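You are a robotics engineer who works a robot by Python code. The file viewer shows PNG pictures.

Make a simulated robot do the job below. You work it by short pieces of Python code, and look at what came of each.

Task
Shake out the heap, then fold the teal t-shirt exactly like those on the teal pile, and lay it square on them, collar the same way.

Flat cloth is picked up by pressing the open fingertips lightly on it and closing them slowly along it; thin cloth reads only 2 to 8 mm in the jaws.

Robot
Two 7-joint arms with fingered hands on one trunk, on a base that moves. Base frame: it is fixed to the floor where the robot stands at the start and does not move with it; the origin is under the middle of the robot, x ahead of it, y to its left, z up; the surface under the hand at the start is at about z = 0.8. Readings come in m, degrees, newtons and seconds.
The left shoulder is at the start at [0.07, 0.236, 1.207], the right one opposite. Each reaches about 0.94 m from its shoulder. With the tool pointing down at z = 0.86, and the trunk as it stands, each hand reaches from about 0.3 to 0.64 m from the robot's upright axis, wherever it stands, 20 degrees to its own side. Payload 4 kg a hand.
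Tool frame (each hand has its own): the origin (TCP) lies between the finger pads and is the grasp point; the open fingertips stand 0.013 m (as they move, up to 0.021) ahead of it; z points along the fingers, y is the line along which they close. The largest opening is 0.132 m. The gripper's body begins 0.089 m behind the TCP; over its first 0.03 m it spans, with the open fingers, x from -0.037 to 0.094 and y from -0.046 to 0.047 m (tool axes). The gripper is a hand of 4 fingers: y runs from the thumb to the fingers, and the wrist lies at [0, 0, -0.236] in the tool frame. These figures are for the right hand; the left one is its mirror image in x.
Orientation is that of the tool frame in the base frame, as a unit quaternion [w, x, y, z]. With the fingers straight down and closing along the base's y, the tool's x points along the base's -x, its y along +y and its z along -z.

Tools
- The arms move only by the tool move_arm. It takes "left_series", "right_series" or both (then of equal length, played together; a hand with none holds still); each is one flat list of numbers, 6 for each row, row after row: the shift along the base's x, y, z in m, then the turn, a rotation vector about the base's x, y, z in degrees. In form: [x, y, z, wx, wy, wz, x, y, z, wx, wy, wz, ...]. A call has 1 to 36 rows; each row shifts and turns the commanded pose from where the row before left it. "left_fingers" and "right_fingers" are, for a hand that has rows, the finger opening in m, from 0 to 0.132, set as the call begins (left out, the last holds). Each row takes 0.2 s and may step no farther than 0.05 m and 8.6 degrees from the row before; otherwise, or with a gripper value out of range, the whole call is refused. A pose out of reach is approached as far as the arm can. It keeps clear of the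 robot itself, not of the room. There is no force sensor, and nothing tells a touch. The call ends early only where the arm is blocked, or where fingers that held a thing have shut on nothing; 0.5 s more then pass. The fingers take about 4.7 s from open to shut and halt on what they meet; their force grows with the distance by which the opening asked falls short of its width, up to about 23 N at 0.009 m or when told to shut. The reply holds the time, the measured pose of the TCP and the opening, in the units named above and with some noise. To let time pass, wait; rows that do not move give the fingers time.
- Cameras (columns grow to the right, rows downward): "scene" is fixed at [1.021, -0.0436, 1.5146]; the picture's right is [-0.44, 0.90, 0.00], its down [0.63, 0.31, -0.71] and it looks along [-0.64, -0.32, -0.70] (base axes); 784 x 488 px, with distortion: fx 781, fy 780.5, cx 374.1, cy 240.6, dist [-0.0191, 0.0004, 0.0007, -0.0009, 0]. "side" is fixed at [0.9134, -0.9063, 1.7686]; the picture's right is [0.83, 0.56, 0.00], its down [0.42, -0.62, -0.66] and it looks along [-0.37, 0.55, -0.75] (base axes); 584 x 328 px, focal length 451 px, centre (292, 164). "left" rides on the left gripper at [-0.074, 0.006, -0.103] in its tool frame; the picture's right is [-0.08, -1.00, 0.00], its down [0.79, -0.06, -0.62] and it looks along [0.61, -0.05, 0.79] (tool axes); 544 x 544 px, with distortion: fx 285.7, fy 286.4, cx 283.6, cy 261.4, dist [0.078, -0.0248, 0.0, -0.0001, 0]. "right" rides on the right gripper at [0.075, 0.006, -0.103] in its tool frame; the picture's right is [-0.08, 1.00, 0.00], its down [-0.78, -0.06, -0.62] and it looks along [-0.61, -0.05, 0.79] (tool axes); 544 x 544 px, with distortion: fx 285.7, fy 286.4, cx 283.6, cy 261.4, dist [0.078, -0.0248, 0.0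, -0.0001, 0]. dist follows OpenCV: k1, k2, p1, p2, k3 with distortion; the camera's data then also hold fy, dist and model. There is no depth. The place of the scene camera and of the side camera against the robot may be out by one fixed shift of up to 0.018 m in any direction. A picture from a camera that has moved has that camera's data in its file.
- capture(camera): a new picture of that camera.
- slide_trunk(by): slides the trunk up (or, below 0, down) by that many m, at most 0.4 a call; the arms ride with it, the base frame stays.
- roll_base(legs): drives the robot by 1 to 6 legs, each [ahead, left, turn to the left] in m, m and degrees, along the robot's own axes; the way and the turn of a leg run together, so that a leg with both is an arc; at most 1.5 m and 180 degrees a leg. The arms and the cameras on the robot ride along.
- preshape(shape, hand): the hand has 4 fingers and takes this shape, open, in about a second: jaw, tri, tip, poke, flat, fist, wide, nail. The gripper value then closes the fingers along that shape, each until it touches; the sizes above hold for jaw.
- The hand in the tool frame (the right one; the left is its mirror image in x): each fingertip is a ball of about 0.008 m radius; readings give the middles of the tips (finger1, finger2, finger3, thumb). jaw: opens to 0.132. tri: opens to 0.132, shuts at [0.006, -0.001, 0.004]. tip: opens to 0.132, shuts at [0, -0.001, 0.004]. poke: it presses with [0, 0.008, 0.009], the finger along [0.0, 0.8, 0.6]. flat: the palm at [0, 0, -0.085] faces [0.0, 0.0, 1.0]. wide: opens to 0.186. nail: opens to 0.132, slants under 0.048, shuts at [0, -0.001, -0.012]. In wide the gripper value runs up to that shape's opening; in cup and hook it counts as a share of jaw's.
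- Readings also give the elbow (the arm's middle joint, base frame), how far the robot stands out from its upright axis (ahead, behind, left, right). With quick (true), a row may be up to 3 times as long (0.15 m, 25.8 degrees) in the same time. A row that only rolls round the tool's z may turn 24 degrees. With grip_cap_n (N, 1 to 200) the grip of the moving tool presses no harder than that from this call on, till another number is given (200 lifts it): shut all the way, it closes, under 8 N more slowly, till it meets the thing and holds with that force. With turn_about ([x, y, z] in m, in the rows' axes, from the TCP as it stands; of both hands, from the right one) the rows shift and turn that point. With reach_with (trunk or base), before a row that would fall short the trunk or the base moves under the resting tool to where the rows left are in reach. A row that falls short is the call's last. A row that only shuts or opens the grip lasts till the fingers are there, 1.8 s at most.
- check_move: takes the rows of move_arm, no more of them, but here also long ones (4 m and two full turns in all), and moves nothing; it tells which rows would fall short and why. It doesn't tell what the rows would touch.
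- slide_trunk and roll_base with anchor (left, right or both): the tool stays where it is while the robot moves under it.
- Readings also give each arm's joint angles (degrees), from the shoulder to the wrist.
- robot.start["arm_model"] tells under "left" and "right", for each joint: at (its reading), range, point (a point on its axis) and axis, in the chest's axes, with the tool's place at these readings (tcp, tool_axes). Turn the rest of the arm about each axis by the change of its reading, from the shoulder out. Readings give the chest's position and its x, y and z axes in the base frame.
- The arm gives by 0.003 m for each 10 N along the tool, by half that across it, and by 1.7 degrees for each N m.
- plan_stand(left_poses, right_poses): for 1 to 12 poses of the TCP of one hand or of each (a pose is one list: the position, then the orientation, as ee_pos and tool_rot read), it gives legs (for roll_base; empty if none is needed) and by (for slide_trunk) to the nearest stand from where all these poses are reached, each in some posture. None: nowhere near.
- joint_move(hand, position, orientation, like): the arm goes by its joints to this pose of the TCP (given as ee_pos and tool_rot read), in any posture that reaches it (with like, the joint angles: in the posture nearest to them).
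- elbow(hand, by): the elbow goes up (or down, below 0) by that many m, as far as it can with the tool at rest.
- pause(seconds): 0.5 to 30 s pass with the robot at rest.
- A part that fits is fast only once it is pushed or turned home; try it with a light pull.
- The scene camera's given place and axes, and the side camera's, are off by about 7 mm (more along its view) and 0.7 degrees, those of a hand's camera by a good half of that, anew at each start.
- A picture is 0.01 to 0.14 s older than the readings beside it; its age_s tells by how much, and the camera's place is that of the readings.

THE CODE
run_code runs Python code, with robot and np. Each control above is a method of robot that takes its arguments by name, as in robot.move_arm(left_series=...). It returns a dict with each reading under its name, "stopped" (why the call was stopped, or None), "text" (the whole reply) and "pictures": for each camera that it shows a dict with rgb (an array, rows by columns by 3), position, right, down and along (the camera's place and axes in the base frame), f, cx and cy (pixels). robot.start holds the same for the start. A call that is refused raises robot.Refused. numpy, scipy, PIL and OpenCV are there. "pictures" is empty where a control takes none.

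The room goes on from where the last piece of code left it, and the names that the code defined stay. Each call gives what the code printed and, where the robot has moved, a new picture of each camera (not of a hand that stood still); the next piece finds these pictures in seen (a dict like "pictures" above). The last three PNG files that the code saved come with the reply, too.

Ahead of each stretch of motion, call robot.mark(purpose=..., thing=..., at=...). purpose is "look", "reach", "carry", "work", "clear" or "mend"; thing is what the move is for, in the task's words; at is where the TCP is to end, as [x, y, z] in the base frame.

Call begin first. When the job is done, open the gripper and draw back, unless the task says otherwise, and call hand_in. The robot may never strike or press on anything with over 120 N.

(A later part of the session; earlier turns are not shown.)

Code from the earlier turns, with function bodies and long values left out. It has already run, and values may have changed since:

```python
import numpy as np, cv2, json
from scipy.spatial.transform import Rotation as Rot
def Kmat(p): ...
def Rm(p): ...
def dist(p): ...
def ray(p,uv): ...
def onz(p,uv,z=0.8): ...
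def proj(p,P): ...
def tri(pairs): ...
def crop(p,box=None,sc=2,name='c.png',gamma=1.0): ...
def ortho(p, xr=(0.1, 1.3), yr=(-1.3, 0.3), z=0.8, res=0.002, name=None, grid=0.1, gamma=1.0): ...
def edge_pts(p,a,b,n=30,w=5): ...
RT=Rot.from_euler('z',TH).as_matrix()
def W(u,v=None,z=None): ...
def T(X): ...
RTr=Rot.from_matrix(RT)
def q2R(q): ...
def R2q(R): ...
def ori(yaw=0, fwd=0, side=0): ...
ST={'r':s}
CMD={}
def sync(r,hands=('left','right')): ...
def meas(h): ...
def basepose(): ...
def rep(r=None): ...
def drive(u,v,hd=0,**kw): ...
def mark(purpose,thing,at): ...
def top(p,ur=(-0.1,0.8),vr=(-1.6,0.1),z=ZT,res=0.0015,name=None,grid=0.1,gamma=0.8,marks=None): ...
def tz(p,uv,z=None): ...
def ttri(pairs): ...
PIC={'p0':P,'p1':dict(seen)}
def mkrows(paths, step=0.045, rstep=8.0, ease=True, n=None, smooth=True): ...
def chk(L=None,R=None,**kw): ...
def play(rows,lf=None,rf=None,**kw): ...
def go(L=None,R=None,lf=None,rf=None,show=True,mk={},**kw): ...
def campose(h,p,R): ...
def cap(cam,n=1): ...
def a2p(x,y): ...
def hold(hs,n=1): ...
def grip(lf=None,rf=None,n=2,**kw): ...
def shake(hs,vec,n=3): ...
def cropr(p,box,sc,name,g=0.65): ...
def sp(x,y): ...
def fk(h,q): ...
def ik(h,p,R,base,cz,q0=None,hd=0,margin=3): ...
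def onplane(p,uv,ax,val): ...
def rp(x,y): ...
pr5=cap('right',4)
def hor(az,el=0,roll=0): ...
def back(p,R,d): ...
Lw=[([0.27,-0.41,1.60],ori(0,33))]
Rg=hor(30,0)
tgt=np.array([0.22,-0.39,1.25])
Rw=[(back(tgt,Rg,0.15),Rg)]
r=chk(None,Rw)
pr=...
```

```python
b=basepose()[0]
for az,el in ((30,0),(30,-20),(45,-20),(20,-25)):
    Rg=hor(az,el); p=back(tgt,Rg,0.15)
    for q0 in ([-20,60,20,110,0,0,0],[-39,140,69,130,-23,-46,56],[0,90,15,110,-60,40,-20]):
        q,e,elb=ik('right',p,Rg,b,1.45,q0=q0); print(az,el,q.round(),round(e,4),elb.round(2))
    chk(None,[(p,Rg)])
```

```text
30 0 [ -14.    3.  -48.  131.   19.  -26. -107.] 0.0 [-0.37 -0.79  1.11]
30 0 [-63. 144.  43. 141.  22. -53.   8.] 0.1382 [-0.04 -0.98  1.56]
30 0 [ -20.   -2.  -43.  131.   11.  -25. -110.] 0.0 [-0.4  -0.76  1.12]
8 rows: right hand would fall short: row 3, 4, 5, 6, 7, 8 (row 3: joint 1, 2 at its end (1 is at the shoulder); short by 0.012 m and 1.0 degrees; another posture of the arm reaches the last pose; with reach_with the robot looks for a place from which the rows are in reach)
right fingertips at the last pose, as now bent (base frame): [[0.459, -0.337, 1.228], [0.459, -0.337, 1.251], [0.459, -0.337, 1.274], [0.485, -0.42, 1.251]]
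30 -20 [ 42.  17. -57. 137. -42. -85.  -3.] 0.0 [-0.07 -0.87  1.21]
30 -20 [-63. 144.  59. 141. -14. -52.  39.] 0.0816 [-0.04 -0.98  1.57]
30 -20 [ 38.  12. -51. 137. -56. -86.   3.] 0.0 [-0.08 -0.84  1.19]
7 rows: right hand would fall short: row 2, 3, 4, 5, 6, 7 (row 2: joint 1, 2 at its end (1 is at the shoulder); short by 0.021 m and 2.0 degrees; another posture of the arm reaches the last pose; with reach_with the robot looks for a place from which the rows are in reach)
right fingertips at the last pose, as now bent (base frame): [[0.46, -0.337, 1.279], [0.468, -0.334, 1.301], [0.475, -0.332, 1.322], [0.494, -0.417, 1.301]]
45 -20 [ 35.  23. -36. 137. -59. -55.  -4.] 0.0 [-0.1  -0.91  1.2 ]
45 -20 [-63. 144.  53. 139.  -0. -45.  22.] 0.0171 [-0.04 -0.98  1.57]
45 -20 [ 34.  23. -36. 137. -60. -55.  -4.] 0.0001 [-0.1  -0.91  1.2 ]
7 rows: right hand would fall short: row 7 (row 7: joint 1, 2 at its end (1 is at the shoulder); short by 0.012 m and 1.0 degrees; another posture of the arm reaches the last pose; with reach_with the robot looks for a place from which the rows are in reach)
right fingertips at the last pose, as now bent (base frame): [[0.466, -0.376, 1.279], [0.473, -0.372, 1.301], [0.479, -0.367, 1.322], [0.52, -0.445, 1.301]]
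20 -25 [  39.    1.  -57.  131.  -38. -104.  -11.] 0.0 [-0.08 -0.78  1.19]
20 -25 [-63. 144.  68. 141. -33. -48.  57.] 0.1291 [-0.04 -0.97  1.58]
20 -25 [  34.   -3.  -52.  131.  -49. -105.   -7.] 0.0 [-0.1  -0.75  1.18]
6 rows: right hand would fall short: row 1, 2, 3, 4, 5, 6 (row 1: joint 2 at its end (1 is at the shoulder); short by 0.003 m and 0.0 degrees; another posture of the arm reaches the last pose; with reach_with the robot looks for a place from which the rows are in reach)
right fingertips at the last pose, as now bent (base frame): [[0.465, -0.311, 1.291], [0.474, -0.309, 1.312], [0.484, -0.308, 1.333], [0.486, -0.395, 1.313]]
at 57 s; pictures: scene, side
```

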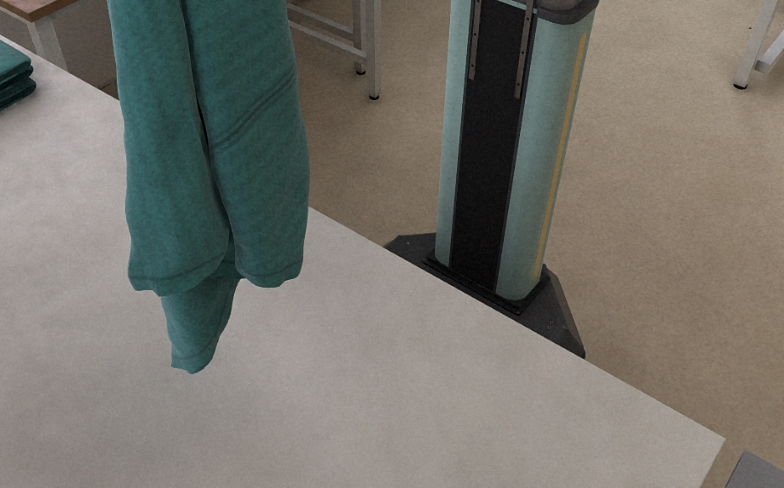

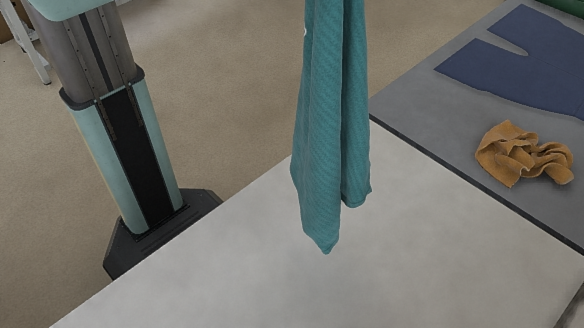

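```python
Rg=hor(65,-15); tgt=np.array([0.24,-0.45,1.26])
Lw=[([0.27,-0.41,1.60],ori(65,33))]
Rw=[(back(tgt,Rg,0.16),Rg)]
r=chk(Lw,Rw)
if 'every row is in reach' in r['text']:
    mark('reach','the teal t-shirt',tgt); go(Lw,Rw,rf=0.09,mk=dict(n=14))
    ST['r']=robot.pause(seconds=2.0)
    pr=cap('right'); PIC['h5']=dict(right=pr,scene=cap('scene'),side=cap('side'))
    cropr(pr,(130,0,450,400),3,'a.png',0.6); crop(PIC['h5']['side'],(250,0,410,260),4,'b.png',0.7)
```

```text
10 rows: every row is in reach
left fingertips at the last pose, as now bent (base frame): [[0.674, -0.351, 1.613], [0.651, -0.358, 1.588], [0.649, -0.388, 1.601], [0.656, -0.365, 1.602]]
right fingertips at the last pose, as now bent (base frame): [[0.49, -0.495, 1.279], [0.494, -0.49, 1.301], [0.497, -0.485, 1.323], [0.563, -0.543, 1.302]]
t 59.6 stopped None base (array([-0.3762, -0.5594]), np.float64(-0.34999999999999964)) chest z 1.4514
left [ 0.2688 -0.4097  1.6017] z [ 0.55 -0.   -0.84] y [-0.76  0.42 -0.5 ] open 0.0 q [153.1, 14.9, -124.6, 71.2, -75.0, 35.5, -62.7] elb [-0.14 -0.26  1.75]
right [ 0.1746 -0.5885  1.3029] z [ 0.41  0.87 -0.26] y [-0.91  0.42 -0.  ] open 0.0862 q [-60.2, 130.1, 35.9, 122.6, 20.3, 1.5, -0.2] elb [-0.09 -1.05  1.55]
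at 62 s; pictures: scene, right, left, side, a.png, b.png
```

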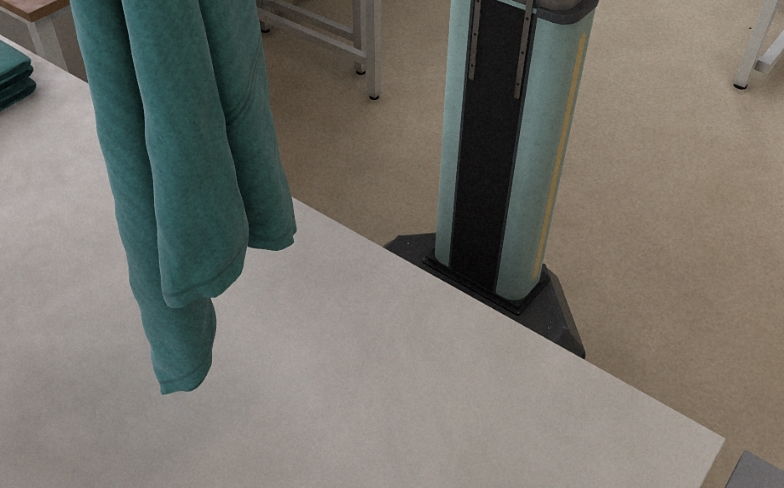

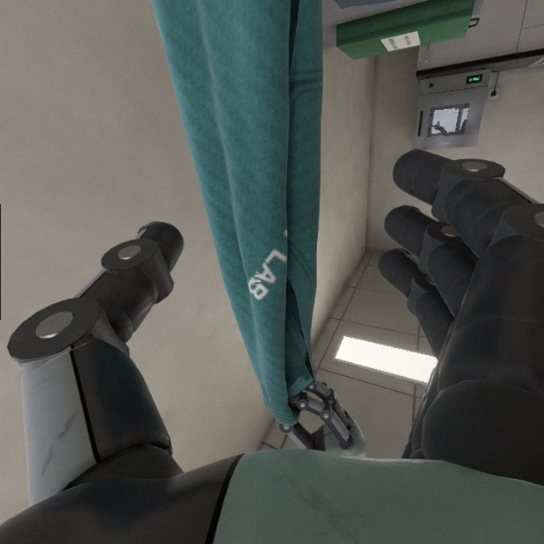

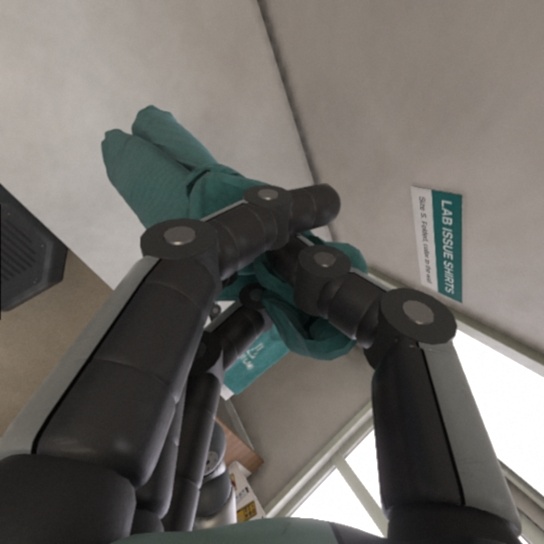

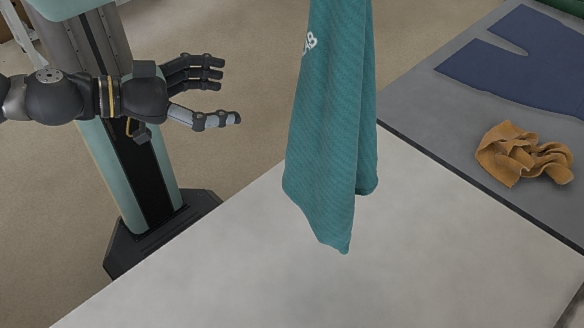

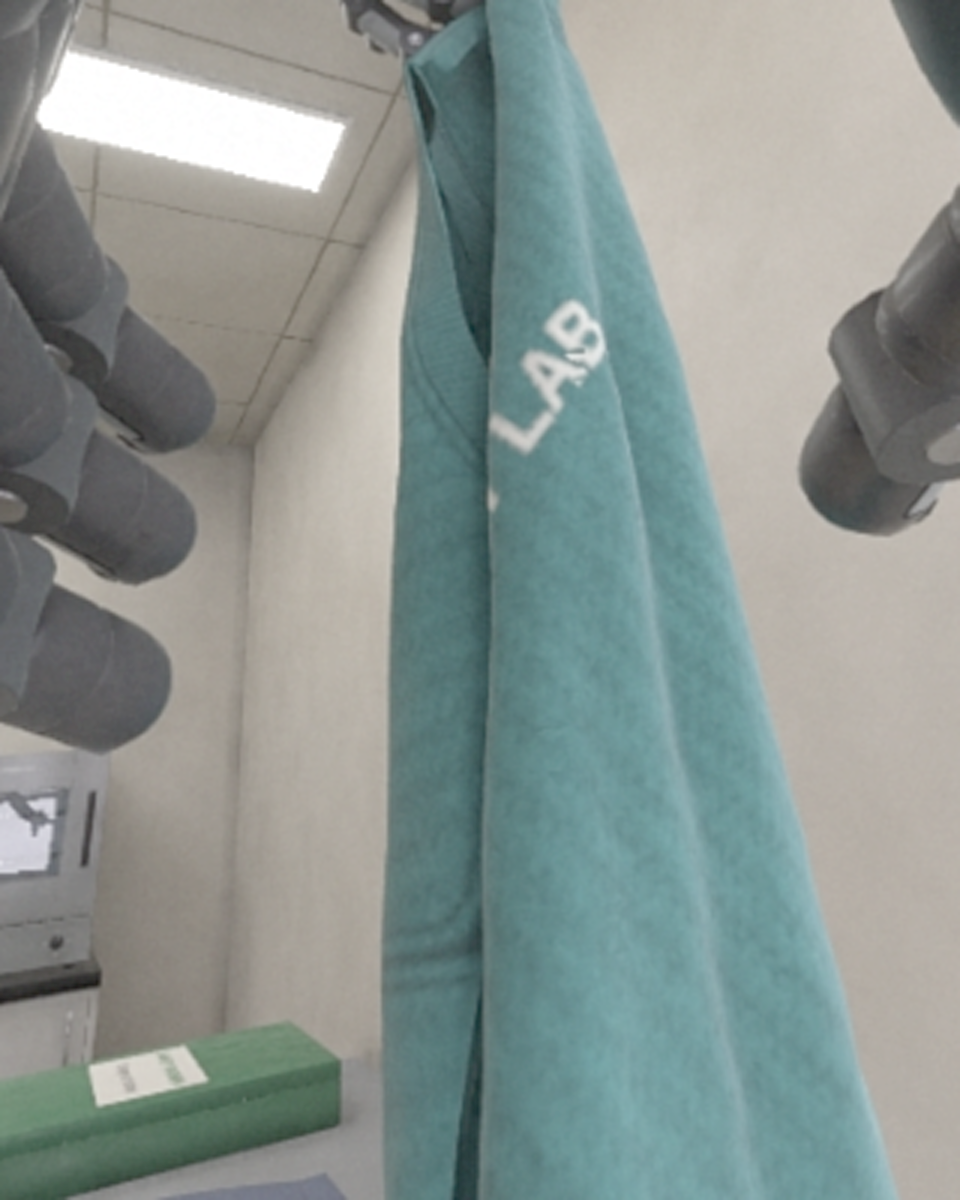

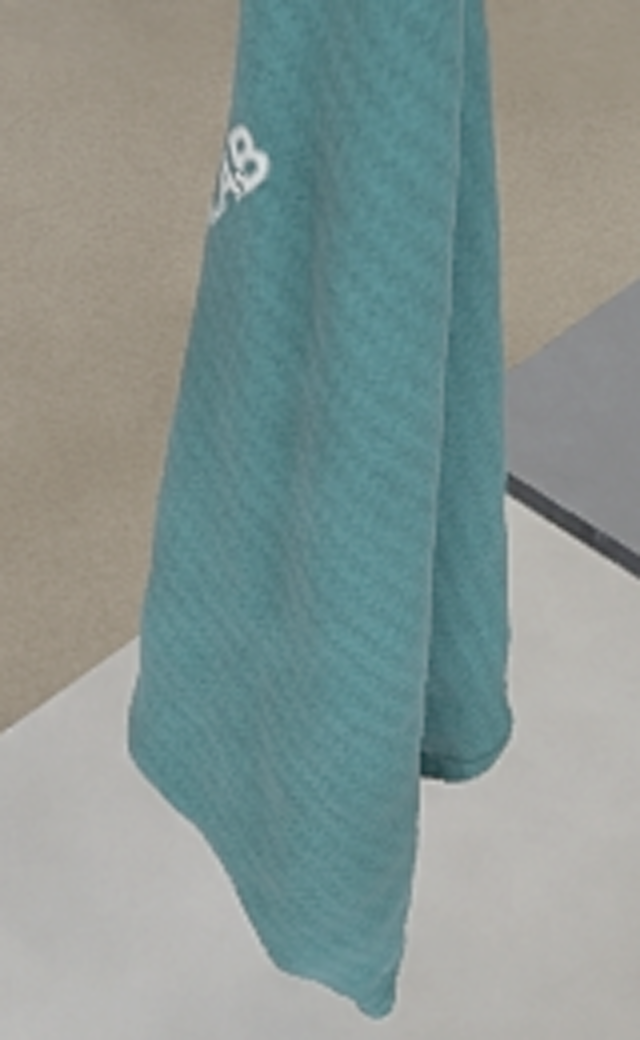

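```python
H=PIC['h5']; pr=H['right']
def rp(x,y): return (449-(x/3-0.33),399-(y/3-0.33))
print('print B',ttri([(pr,rp(578,330)),(H['side'],(250+245/4,152/4))]))
print('ridge low',ttri([(H['scene'],(120,230)),(H['side'],(283,187))]))
print('cuff',ttri([(H['scene'],(272,248)),(H['side'],(366,194))]))
print('lowest',ttri([(H['scene'],(175,393)),(H['side'],(345,253))]))
for v in (-0.38,-0.41,-0.44,-0.47):
    X=onplane(pr,[rp(475,945),rp(385,965),rp(490,945),rp(405,320),rp(408,62)],1,v); print(v,X.round(3).tolist(),proj(H['scene'],W(X[:2])).round().tolist())
crop(H['scene'],(80,0,330,260),4,'a.png',0.6)
cropr(pr,(260,20,350,160),8,'b.png',0.6)
```

```text
print B (array([ 0.2591, -0.4808,  1.3997]), array([0.0085, 0.0085]))
ridge low (array([ 0.2659, -0.516 ,  1.0512]), array([0.0453, 0.0453]))
cuff (array([ 0.2949, -0.3729,  1.0423]), array([0.0411, 0.0411]))
lowest (array([ 0.3425, -0.4422,  0.8777]), array([0.003, 0.003]))
-0.38 [[0.261, -0.38, 1.208], [0.229, -0.38, 1.207], [0.267, -0.38, 1.207], [0.243, -0.38, 1.447], [0.249, -0.38, 1.598]] [[236.0, 92.0], [269.0, 73.0]]
-0.41 [[0.248, -0.41, 1.213], [0.219, -0.41, 1.212], [0.253, -0.41, 1.212], [0.231, -0.41, 1.429], [0.237, -0.41, 1.565]] [[220.0, 63.0], [248.0, 48.0]]
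-0.44 [[0.234, -0.44, 1.217], [0.208, -0.44, 1.217], [0.238, -0.44, 1.217], [0.219, -0.44, 1.411], [0.224, -0.44, 1.533]] [[204.0, 37.0], [229.0, 24.0]]
-0.47 [[0.22, -0.47, 1.222], [0.197, -0.47, 1.221], [0.224, -0.47, 1.222], [0.207, -0.47, 1.392], [0.212, -0.47, 1.5]] [[189.0, 12.0], [211.0, 1.0]]
at 62 s; pictures: a.png, b.png
```

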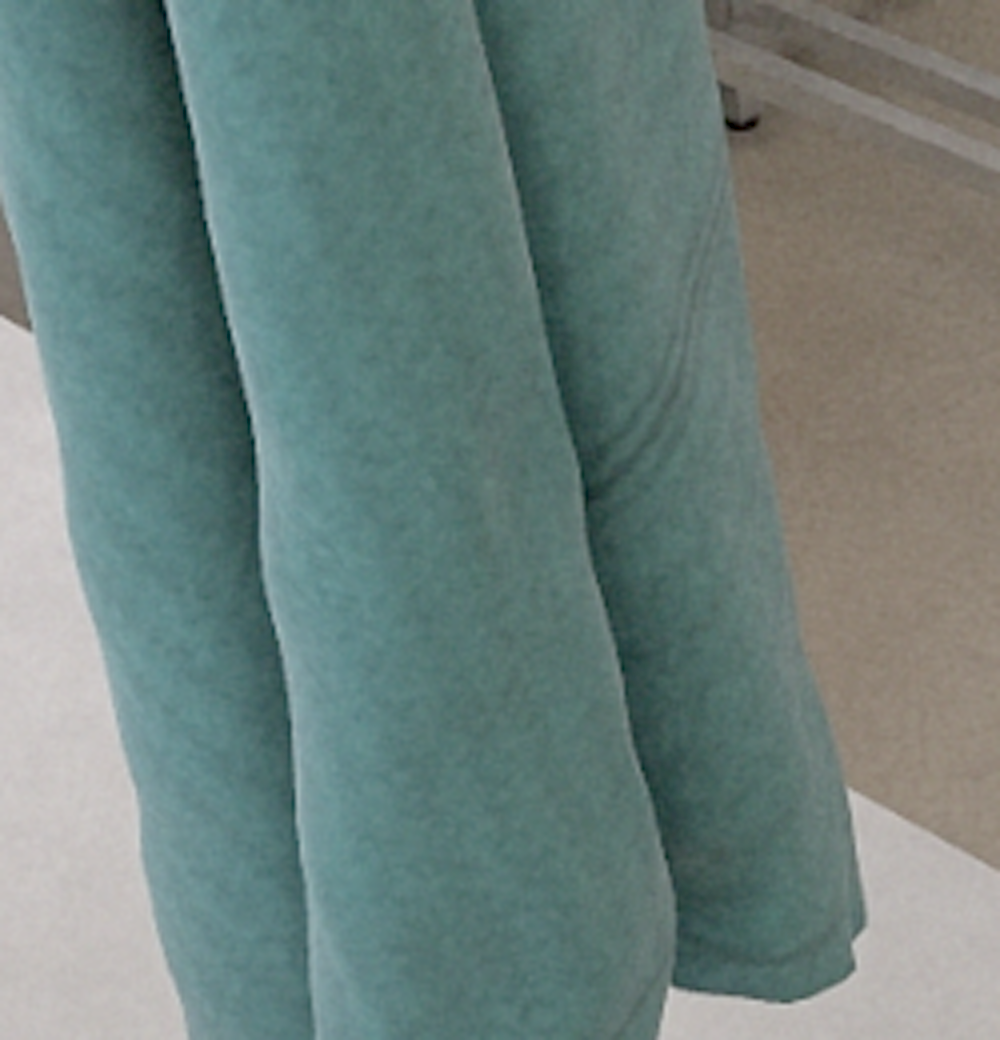

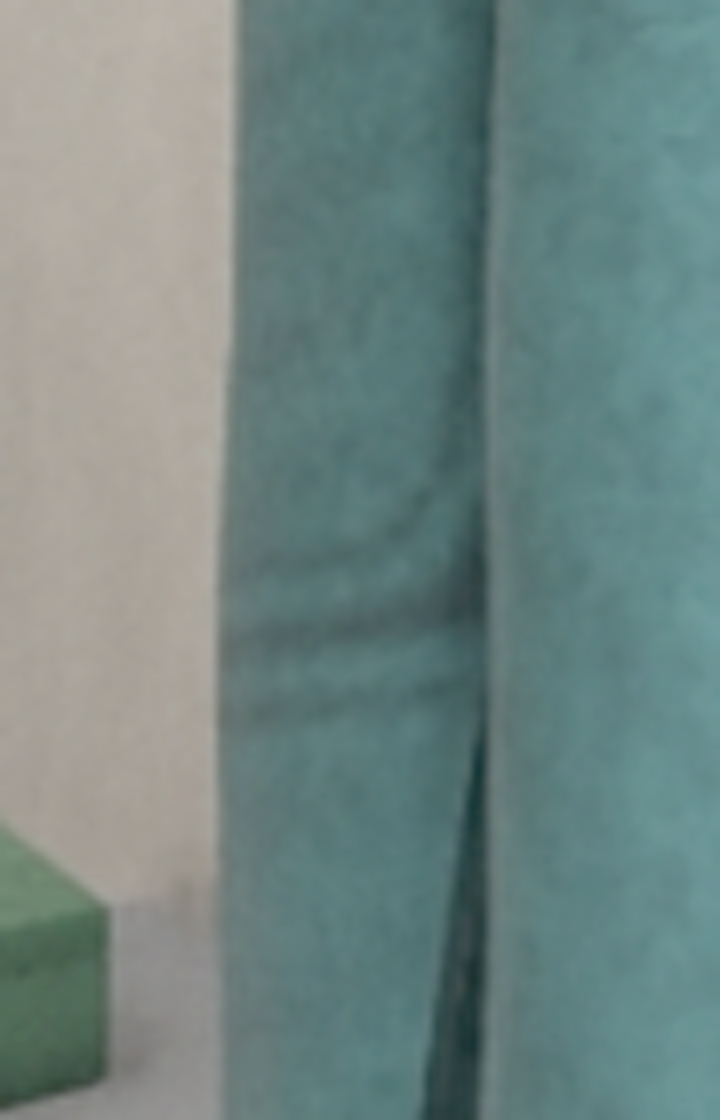

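```python
Rg=hor(55,-15); tgt=np.array([0.24,-0.41,1.215])
Lw=[([0.27,-0.41,1.60],ori(92,33))]
Rw=[(back(tgt,Rg,0.085),Rg)]
r=chk(Lw,Rw); r2=chk(None,Rw+[(tgt,Rg)])
if 'every row is in reach' in r['text'] and 'every row is in reach' in r2['text']:
    mark('reach','the teal t-shirt',tgt); go(Lw,Rw,rf=0.06,mk=dict(n=10))
    ST['r']=robot.pause(seconds=1.5)
    pr=cap('right'); PIC['h6']=dict(right=pr,scene=cap('scene'),side=cap('side'))
    cropr(pr,(130,0,450,400),3,'a.png',0.6); crop(PIC['h6']['side'],(230,0,410,260),4,'b.png',0.7)
```

```text
5 rows: right hand would fall short: row 3, 4, 5 (row 3: joint 1, 2 at its end (1 is at the shoulder); short by 0.005 m and 0.0 degrees; another posture of the arm reaches the last pose; with reach_with the robot looks for a place from which the rows are in reach)
left fingertips at the last pose, as now bent (base frame): [[0.668, -0.342, 1.608], [0.649, -0.363, 1.587], [0.657, -0.387, 1.605], [0.656, -0.364, 1.602]]
right fingertips at the last pose, as now bent (base frame): [[0.529, -0.375, 1.214], [0.533, -0.371, 1.236], [0.538, -0.366, 1.259], [0.607, -0.45, 1.237]]
6 rows: right hand would fall short: row 3, 4, 5, 6 (row 3: joint 1, 2 at its end (1 is at the shoulder); short by 0.033 m and 3.0 degrees; another posture of the arm reaches the last pose; with reach_with the robot looks for a place from which the rows are in reach)
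right fingertips at the last pose, as now bent (base frame): [[0.589, -0.319, 1.192], [0.594, -0.314, 1.214], [0.598, -0.31, 1.237], [0.667, -0.394, 1.215]]
at 62 s; pictures: scene, side
```

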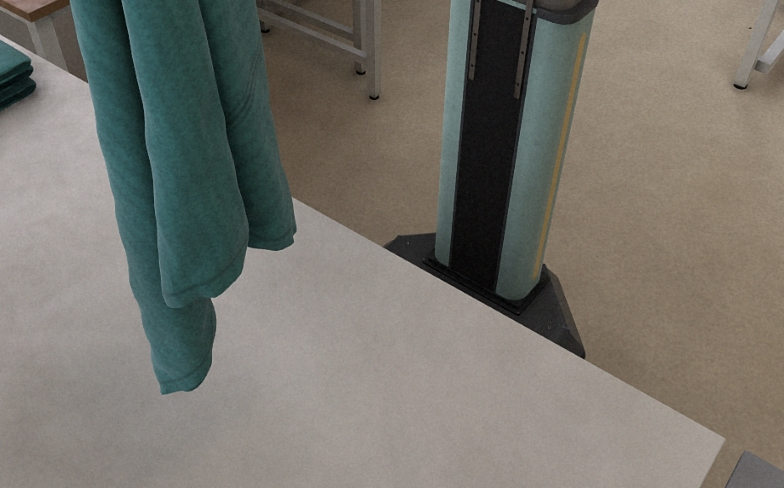

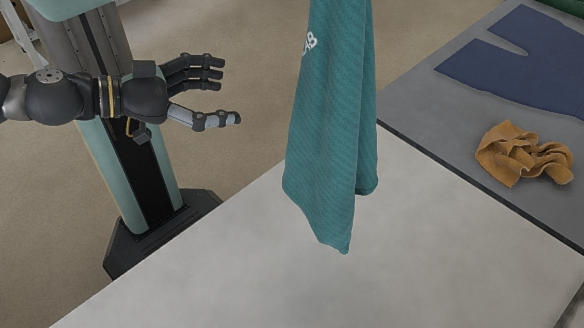

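```python
mark('reach','the teal t-shirt',tgt)
r=robot.elbow(hand='right',by=-0.24); ST['r']=r; rep(); print(r['text'][:200])
r=chk(Lw,Rw); r2=chk(None,Rw+[(tgt,Rg)])
if 'every row is in reach' in r['text'] and 'every row is in reach' in r2['text']:
    go(Lw,Rw,rf=0.06,mk=dict(n=10))
    ST['r']=robot.pause(seconds=1.5)
    pr=cap('right'); PIC['h6']=dict(right=pr,scene=cap('scene'),side=cap('side'))
    cropr(pr,(130,0,450,400),3,'a.png',0.6); crop(PIC['h6']['side'],(230,0,410,260),4,'b.png',0.7)
```

```text
t 62.5 stopped None base (array([-0.3762, -0.5594]), np.float64(-0.34999999999999964)) chest z 1.4515
left [ 0.2697 -0.4106  1.6013] z [ 0.54 -0.   -0.84] y [-0.76  0.43 -0.49] open 0.0 q [153.0, 14.8, -124.7, 71.0, -75.0, 35.5, -62.9] elb [-0.14 -0.26  1.75]
right [ 0.1745 -0.5892  1.3021] z [ 0.41  0.87 -0.26] y [-0.91  0.42 -0.  ] open 0.0862 q [-66.2, 125.9, 45.0, 122.7, 13.4, 2.0, -2.5] elb [-0.1  -1.07  1.52]
clock: 62.5
left_ee_pos: [0.6546, -0.3642, 1.6013]
left_tool_rot: [0.222, -0.427, 0.858, -0.177]
left_opening: 0.0
left_shape: jaw
left_fingertips: [[-0.0228, -0.0122, -0.0006], [0.0003, 0.0117, 0.008
5 rows: right hand would fall short: row 3, 4, 5 (row 3: joint 1, 2 at its end (1 is at the shoulder); short by 0.005 m and 0.0 degrees; another posture of the arm reaches the last pose; with reach_with the robot looks for a place from which the rows are in reach)
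left fingertips at the last pose, as now bent (base frame): [[0.668, -0.342, 1.608], [0.649, -0.363, 1.587], [0.657, -0.387, 1.605], [0.656, -0.364, 1.602]]
right fingertips at the last pose, as now bent (base frame): [[0.529, -0.375, 1.214], [0.533, -0.371, 1.236], [0.538, -0.366, 1.259], [0.607, -0.45, 1.237]]
6 rows: right hand would fall short: row 3, 4, 5, 6 (row 3: joint 1, 2 at its end (1 is at the shoulder); short by 0.033 m and 3.0 degrees; another posture of the arm reaches the last pose; with reach_with the robot looks for a place from which the rows are in reach)
right fingertips at the last pose, as now bent (base frame): [[0.589, -0.319, 1.192], [0.594, -0.314, 1.214], [0.598, -0.31, 1.237], [0.667, -0.394, 1.215]]
at 63 s; pictures: scene, side
```

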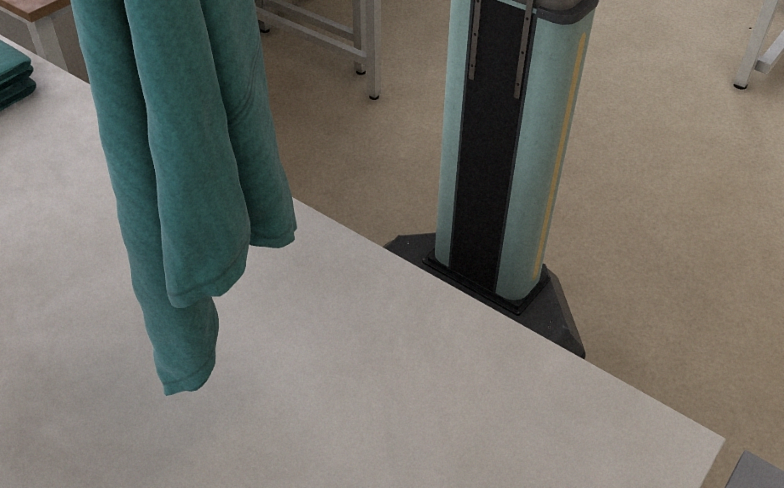

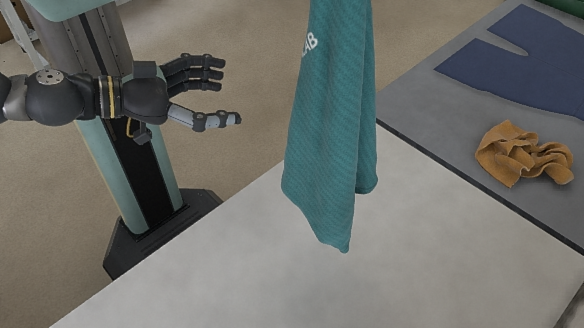

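```python
pre=back(tgt,Rg,0.10)
qa=np.array(ST['r']['right_joint angles'])
for q0 in ([40,40,-40,120,-40,-20,0],[70,45,-70,120,-20,-20,0],[100,50,-100,120,0,0,0]):
    q,e,elb=ik('right',pre,Rg,b,1.45,q0=q0); print(q.round(),round(e,4),elb.round(2))
    print(np.array([fk('right',qa+(q-qa)*t)[0]+np.array([b[0],b[1],1.45]) for t in np.linspace(0,1,7)]).round(2).tolist())
```

```text
[ 35.  36. -49. 120. -27. -26. -31.] 0.0 [-0.12 -0.98  1.22]
[[0.17, -0.58, 1.3], [0.23, -0.75, 1.3], [0.23, -0.87, 1.28], [0.23, -0.89, 1.23], [0.23, -0.82, 1.19], [0.23, -0.67, 1.2], [0.18, -0.49, 1.24]]
[ 59.  44. -79. 120.  -8. -23. -21.] 0.0 [-0.08 -1.01  1.32]
[[0.17, -0.58, 1.3], [0.23, -0.75, 1.31], [0.24, -0.87, 1.29], [0.23, -0.88, 1.26], [0.24, -0.8, 1.23], [0.23, -0.64, 1.23], [0.18, -0.49, 1.24]]
[  83.   43. -109.  120.    9.  -23.  -11.] 0.0 [-0.04 -1.01  1.41]
[[0.17, -0.58, 1.3], [0.23, -0.76, 1.32], [0.24, -0.88, 1.31], [0.24, -0.87, 1.27], [0.25, -0.76, 1.25], [0.23, -0.6, 1.26], [0.18, -0.49, 1.24]]
at 63 s; pictures: none, as the robot has not moved
```

```python
mark('reach','the teal t-shirt',tgt)
pre=back(tgt,Rg,0.13)
try:
    r=robot.joint_move(hand='right',position=[float(x) for x in W(pre)],orientation=[float(x) for x in R2q(RTr*Rg)],like=[59,44,-79,120,-8,-23,-21])
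    ST['r']=r; CMD['right']=(pre,Rg); rep()
except robot.Refused as e: print('refused',e)
```

```text
t 68.0 stopped None base (array([-0.3762, -0.5594]), np.float64(-0.34999999999999964)) chest z 1.451
left [ 0.2701 -0.4097  1.6012] z [ 0.54 -0.   -0.84] y [-0.76  0.43 -0.49] open 0.0 q [153.0, 14.8, -124.7, 70.8, -75.1, 35.5, -63.0] elb [-0.14 -0.26  1.75]
right [ 0.1674 -0.5124  1.2489] z [ 0.56  0.79 -0.25] y [-0.82  0.57 -0.  ] open 0.0862 q [56.8, 47.8, -76.1, 124.8, -9.4, -23.6, -20.6] elb [-0.09 -1.04  1.32]
at 68 s; pictures: scene, right, side
```

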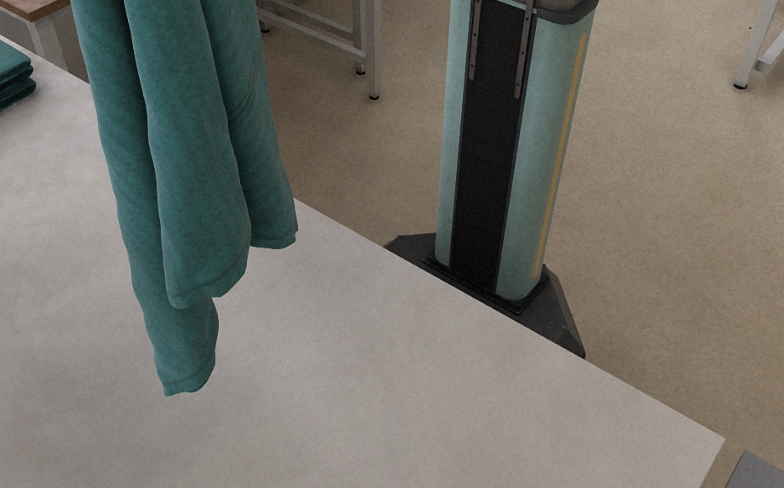

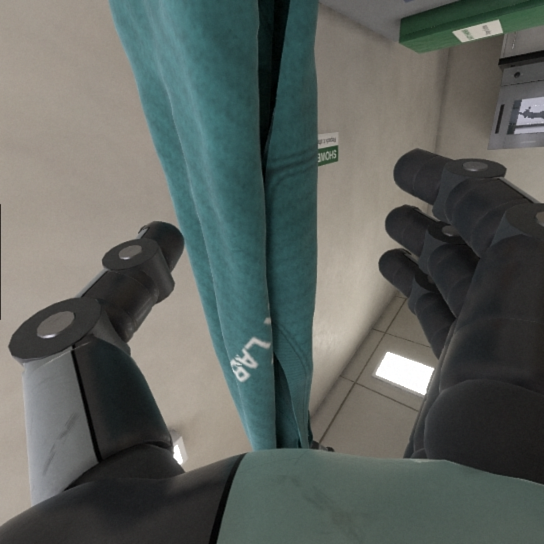

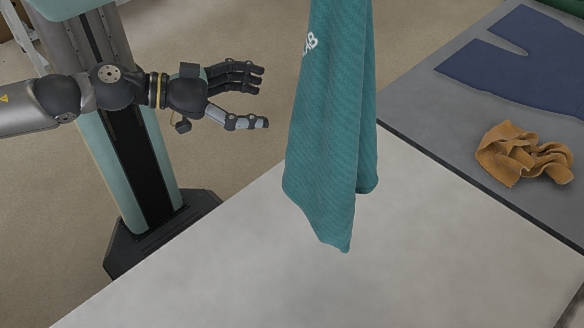

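```python
PIC['h6a']=dict(seen)
print('A',ttri([(seen['right'],(268,168)),(PIC['h5']['right'],(290,95))]),ttri([(seen['right'],(316,160)),(PIC['h5']['right'],(321,81))]))
Rw=[(back(tgt,Rg,0.09),Rg)]
go(Lw,Rw,rf=0.06,mk=dict(n=8))
ST['r']=robot.pause(seconds=1.5)
pr=cap('right'); PIC['h6']=dict(right=pr,scene=cap('scene'),side=cap('side'))
cropr(pr,(130,0,450,400),3,'a.png',0.6); crop(PIC['h6']['side'],(230,0,410,260),4,'b.png',0.7)
```

```text
A (array([ 0.2408, -0.4287,  1.2229]), array([0.0005, 0.0005])) (array([ 0.2164, -0.4057,  1.2169]), array([0.0047, 0.0047]))
t 71.1 stopped None base (array([-0.3762, -0.5594]), np.float64(-0.34999999999999964)) chest z 1.4522
left [ 0.2698 -0.4096  1.6008] z [ 0.54 -0.   -0.84] y [-0.84 -0.03 -0.54] open 0.0 q [152.0, 15.1, -122.8, 70.2, -76.9, 34.3, -36.9] elb [-0.13 -0.26  1.75]
right [ 0.1901 -0.4812  1.2385] z [ 0.55  0.79 -0.26] y [-0.82  0.57  0.  ] open 0.0599 q [56.9, 41.1, -76.5, 118.2, -9.2, -23.8, -22.2] elb [-0.07 -1.    1.31]
at 73 s; pictures: scene, right, left, side, a.png, b.png
```

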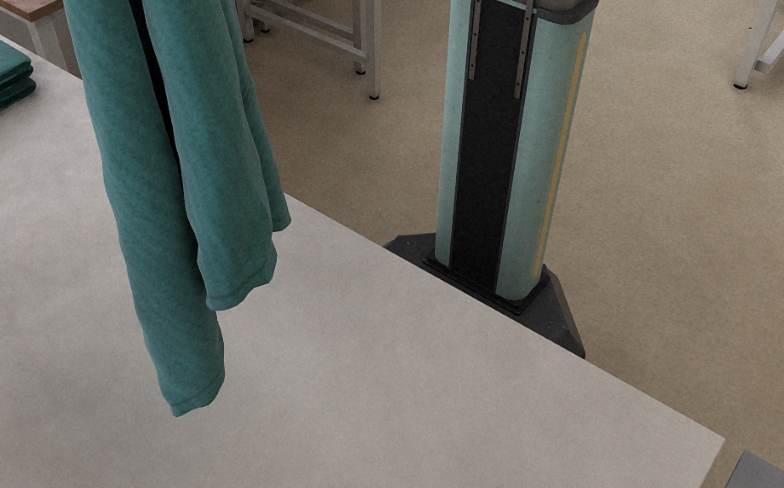

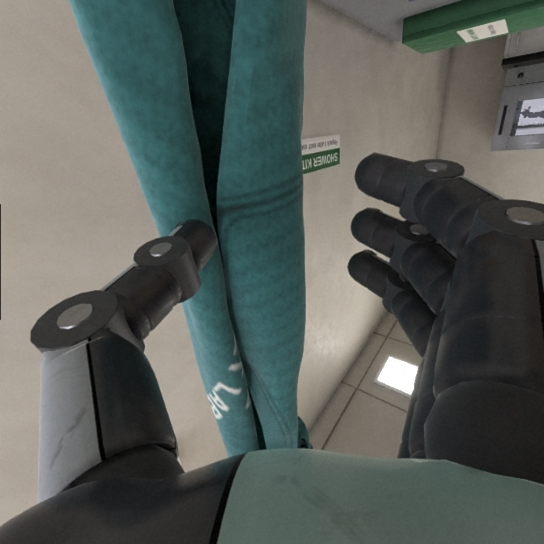

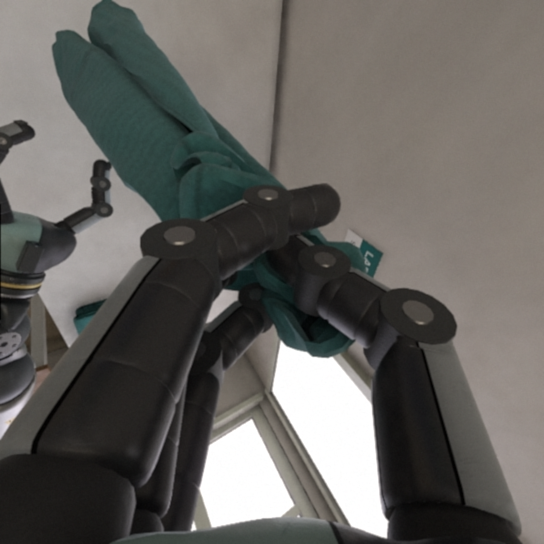

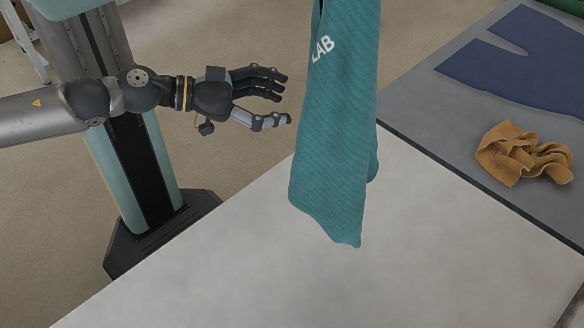

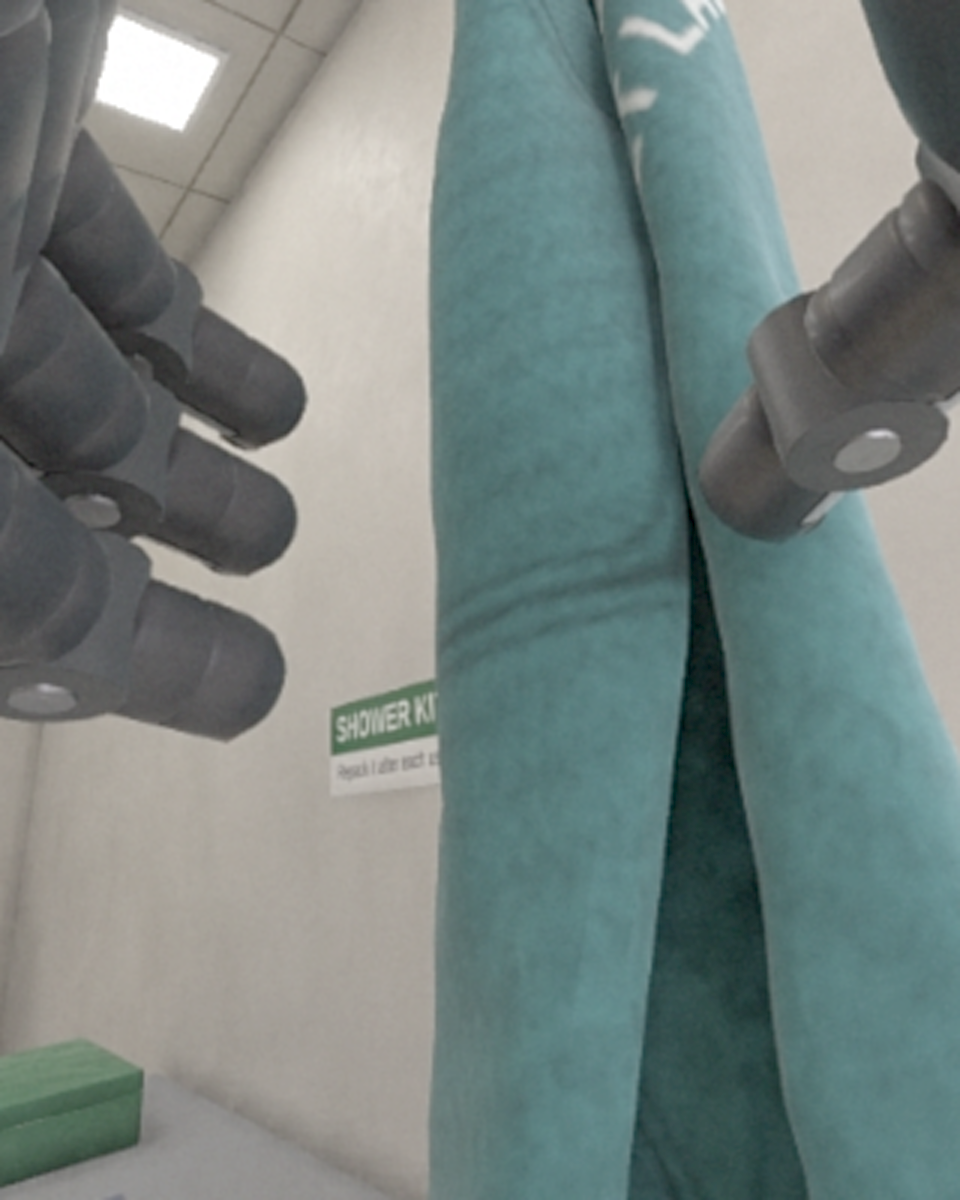

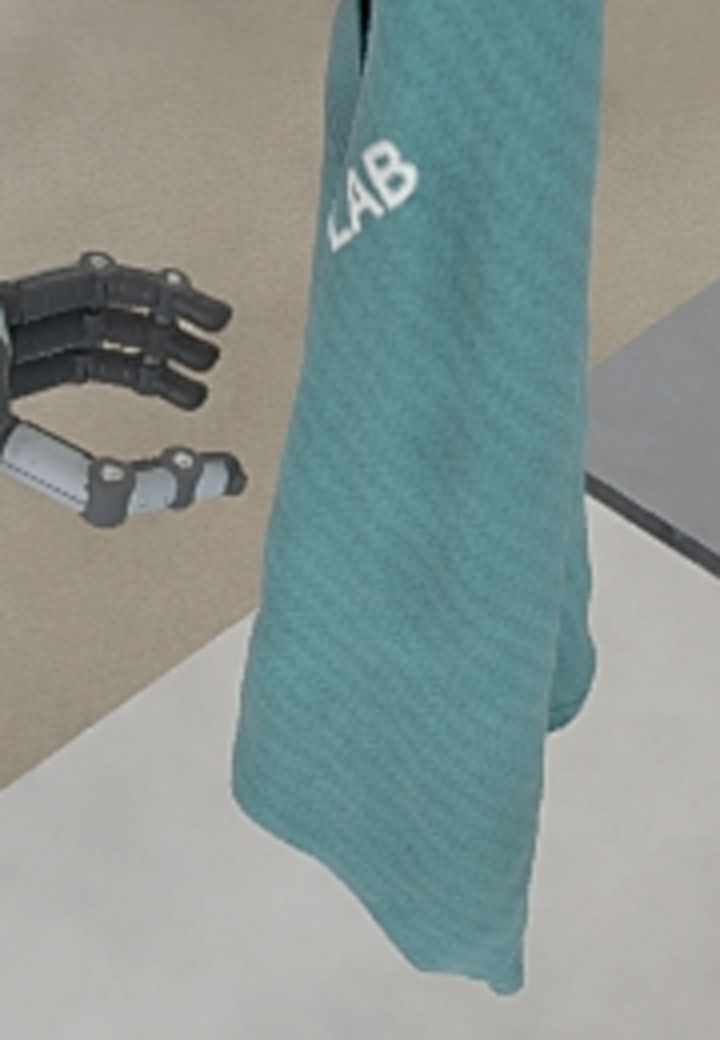

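```python
def rotcam(p,ang,c):
    Rz=Rot.from_euler('z',ang,degrees=True); q=dict(p); cw=W(c)
    q['position']=cw+Rz.apply(p['position']-cw)
    for k in ('right','down','along'): q[k]=Rz.apply(p[k])
    return q
H6=PIC['h6']
print('cam',T(pr['position']))
for ang in (15,21,27):
    ra=rotcam(PIC['h6a']['right'],ang,[0.27,-0.41,0]); r5=rotcam(PIC['h5']['right'],ang,[0.27,-0.41,0])
    print(ang,'A',ttri([(pr,(219,212)),(ra,(266,168)),(r5,(290,95))]))
print('L',ttri([(pr,(222,385)),(H6['side'],(230+335/4,245/4))]))
for v in (-0.41,-0.43,-0.45,-0.47):
    X=onplane(pr,[(219,212),(302,186),(260,202),(212,170),(165,170),(222,150)],1,v); print(v,X.round(3).tolist(),proj(H6['left'],W(X)).round().tolist())
crop(H6['left'],(0,0,280,280),4,'a.png',0.6)
```

```text
cam [ 0.1174 -0.5748  1.1922]
15 A (array([ 0.2377, -0.4704,  1.2243]), array([0.0033, 0.0069, 0.0041]))
21 A (array([ 0.2449, -0.4661,  1.2249]), array([0.0035, 0.0057, 0.003 ]))
27 A (array([ 0.2511, -0.462 ,  1.2253]), array([0.0044, 0.0051, 0.0021]))
L (array([ 0.2599, -0.4769,  1.3632]), array([0.0043, 0.0043]))
Traceback (most recent call last):
  File "code35", line 14, in <module>
    X=onplane(pr,[(219,212),(302,186),(260,202),(212,170),(165,170),(222,150)],1,v); print(v,X.round(3).tolist(),proj(H6['left'],W(X)).round().tolist())
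                                                                                                                      ~~^^^^^^^^
KeyError: 'left'
at 73 s; pictures: none, as the robot has not moved
```

```python
H6['left']=cap('left'); pr2=cap('right')
for v in (-0.41,-0.43,-0.45,-0.47):
    X=onplane(pr,[(219,212),(302,186),(260,202),(212,170),(165,170)],1,v); print(v,X.round(3).tolist(),proj(H6['left'],W(X)).round().tolist())
crop(H6['left'],(0,0,280,280),4,'a.png',0.6); cropr(pr2,(130,0,450,400),2,'b.png',0.6)
```

```text
-0.41 [[0.314, -0.41, 1.247], [0.226, -0.41, 1.223], [0.265, -0.41, 1.235], [0.313, -0.41, 1.212], [0.38, -0.41, 1.213]] [[161.0, 88.0], [73.0, 80.0], [114.0, 84.0], [153.0, 83.0], [202.0, 85.0]]
-0.43 [[0.29, -0.43, 1.241], [0.212, -0.43, 1.219], [0.247, -0.43, 1.23], [0.289, -0.43, 1.21], [0.348, -0.43, 1.21]] [[142.0, 105.0], [65.0, 99.0], [101.0, 102.0], [136.0, 99.0], [181.0, 100.0]]
-0.45 [[0.266, -0.45, 1.234], [0.199, -0.45, 1.215], [0.229, -0.45, 1.225], [0.266, -0.45, 1.207], [0.316, -0.45, 1.208]] [[124.0, 121.0], [57.0, 117.0], [88.0, 119.0], [119.0, 115.0], [159.0, 116.0]]
-0.47 [[0.242, -0.47, 1.227], [0.186, -0.47, 1.211], [0.211, -0.47, 1.22], [0.242, -0.47, 1.205], [0.284, -0.47, 1.205]] [[106.0, 137.0], [50.0, 134.0], [76.0, 136.0], [103.0, 131.0], [137.0, 131.0]]
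at 73 s; pictures: a.png, b.png
```

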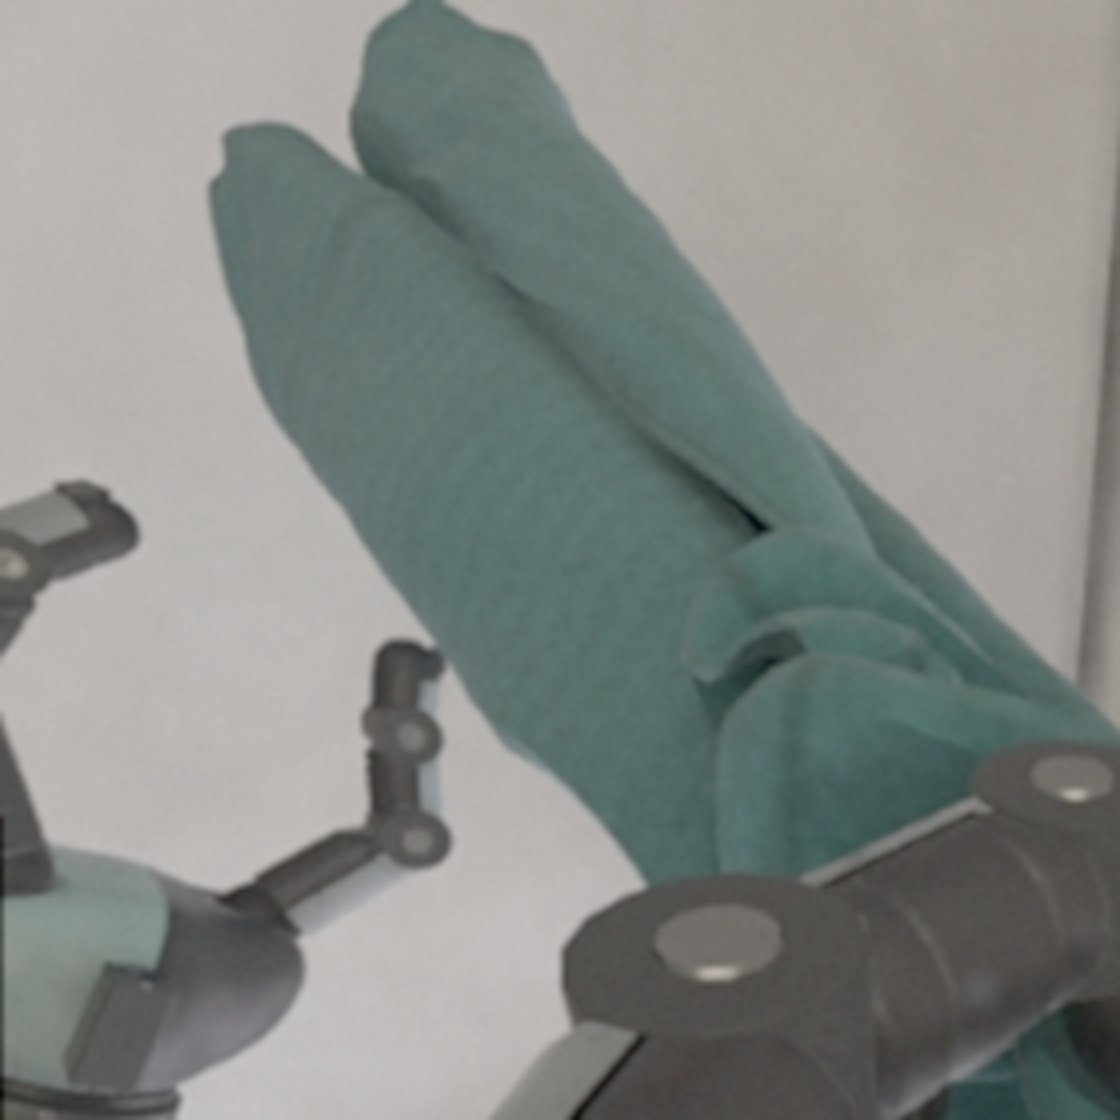

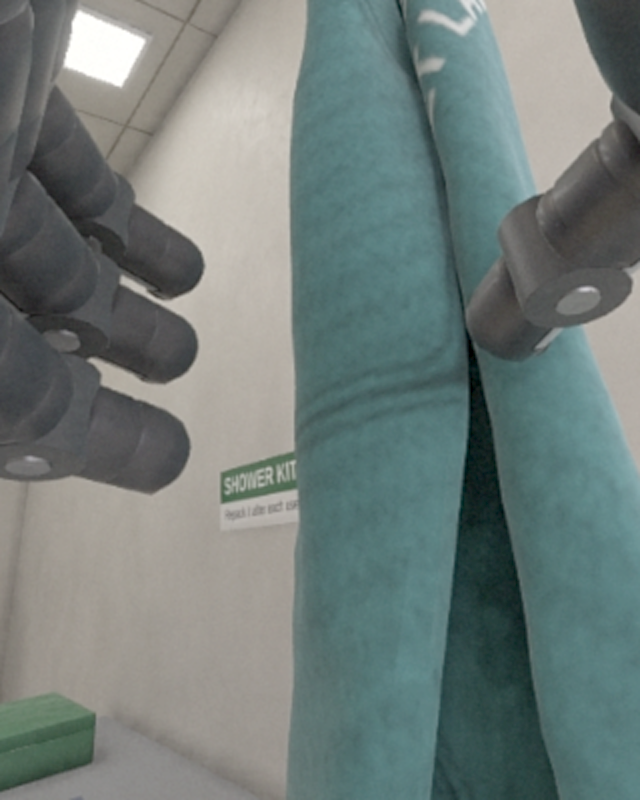

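```python
def from_thumb(pt,R,op=0.06): return np.array(pt)+R.as_matrix()[:,1]*(op/2+0.010)-R.as_matrix()[:,2]*0.003
R1,R2,R3=hor(60,-15),hor(66,-15),hor(70,-15)
Rw=[(from_thumb([0.250,-0.486,1.222],R1),R1),(from_thumb([0.268,-0.464,1.215],R2),R2),(from_thumb([0.272,-0.442,1.224],R3),R3)]
print([w[0] for w in Rw])
go(None,Rw,mk=dict(n=9))
pr=cap('right'); pl=cap('left')
cropr(pr,(130,0,450,400),2.5,'a.png',0.6); crop(pl,(0,0,280,280),4,'b.png',0.6)
```

```text
[array([ 0.2139, -0.4685,  1.2228]), array([ 0.2303, -0.4504,  1.2158]), array([ 0.2334, -0.431 ,  1.2248])]
t 75.6 stopped None base (array([-0.3762, -0.5594]), np.float64(-0.34999999999999964)) chest z 1.4523
left [ 0.27   -0.4088  1.6006] z [ 0.54 -0.   -0.84] y [-0.84 -0.03 -0.54] open 0.0 q [152.1, 15.2, -122.8, 70.4, -77.0, 34.3, -36.8] elb [-0.13 -0.26  1.75]
right [ 0.2332 -0.4304  1.225 ] z [ 0.33  0.91 -0.26] y [-0.94  0.34 -0.  ] open 0.0599 q [62.8, 31.2, -77.0, 97.2, -17.5, 0.3, -24.2] elb [-0.03 -0.95  1.32]
at 76 s; pictures: scene, right, side, a.png, b.png
```

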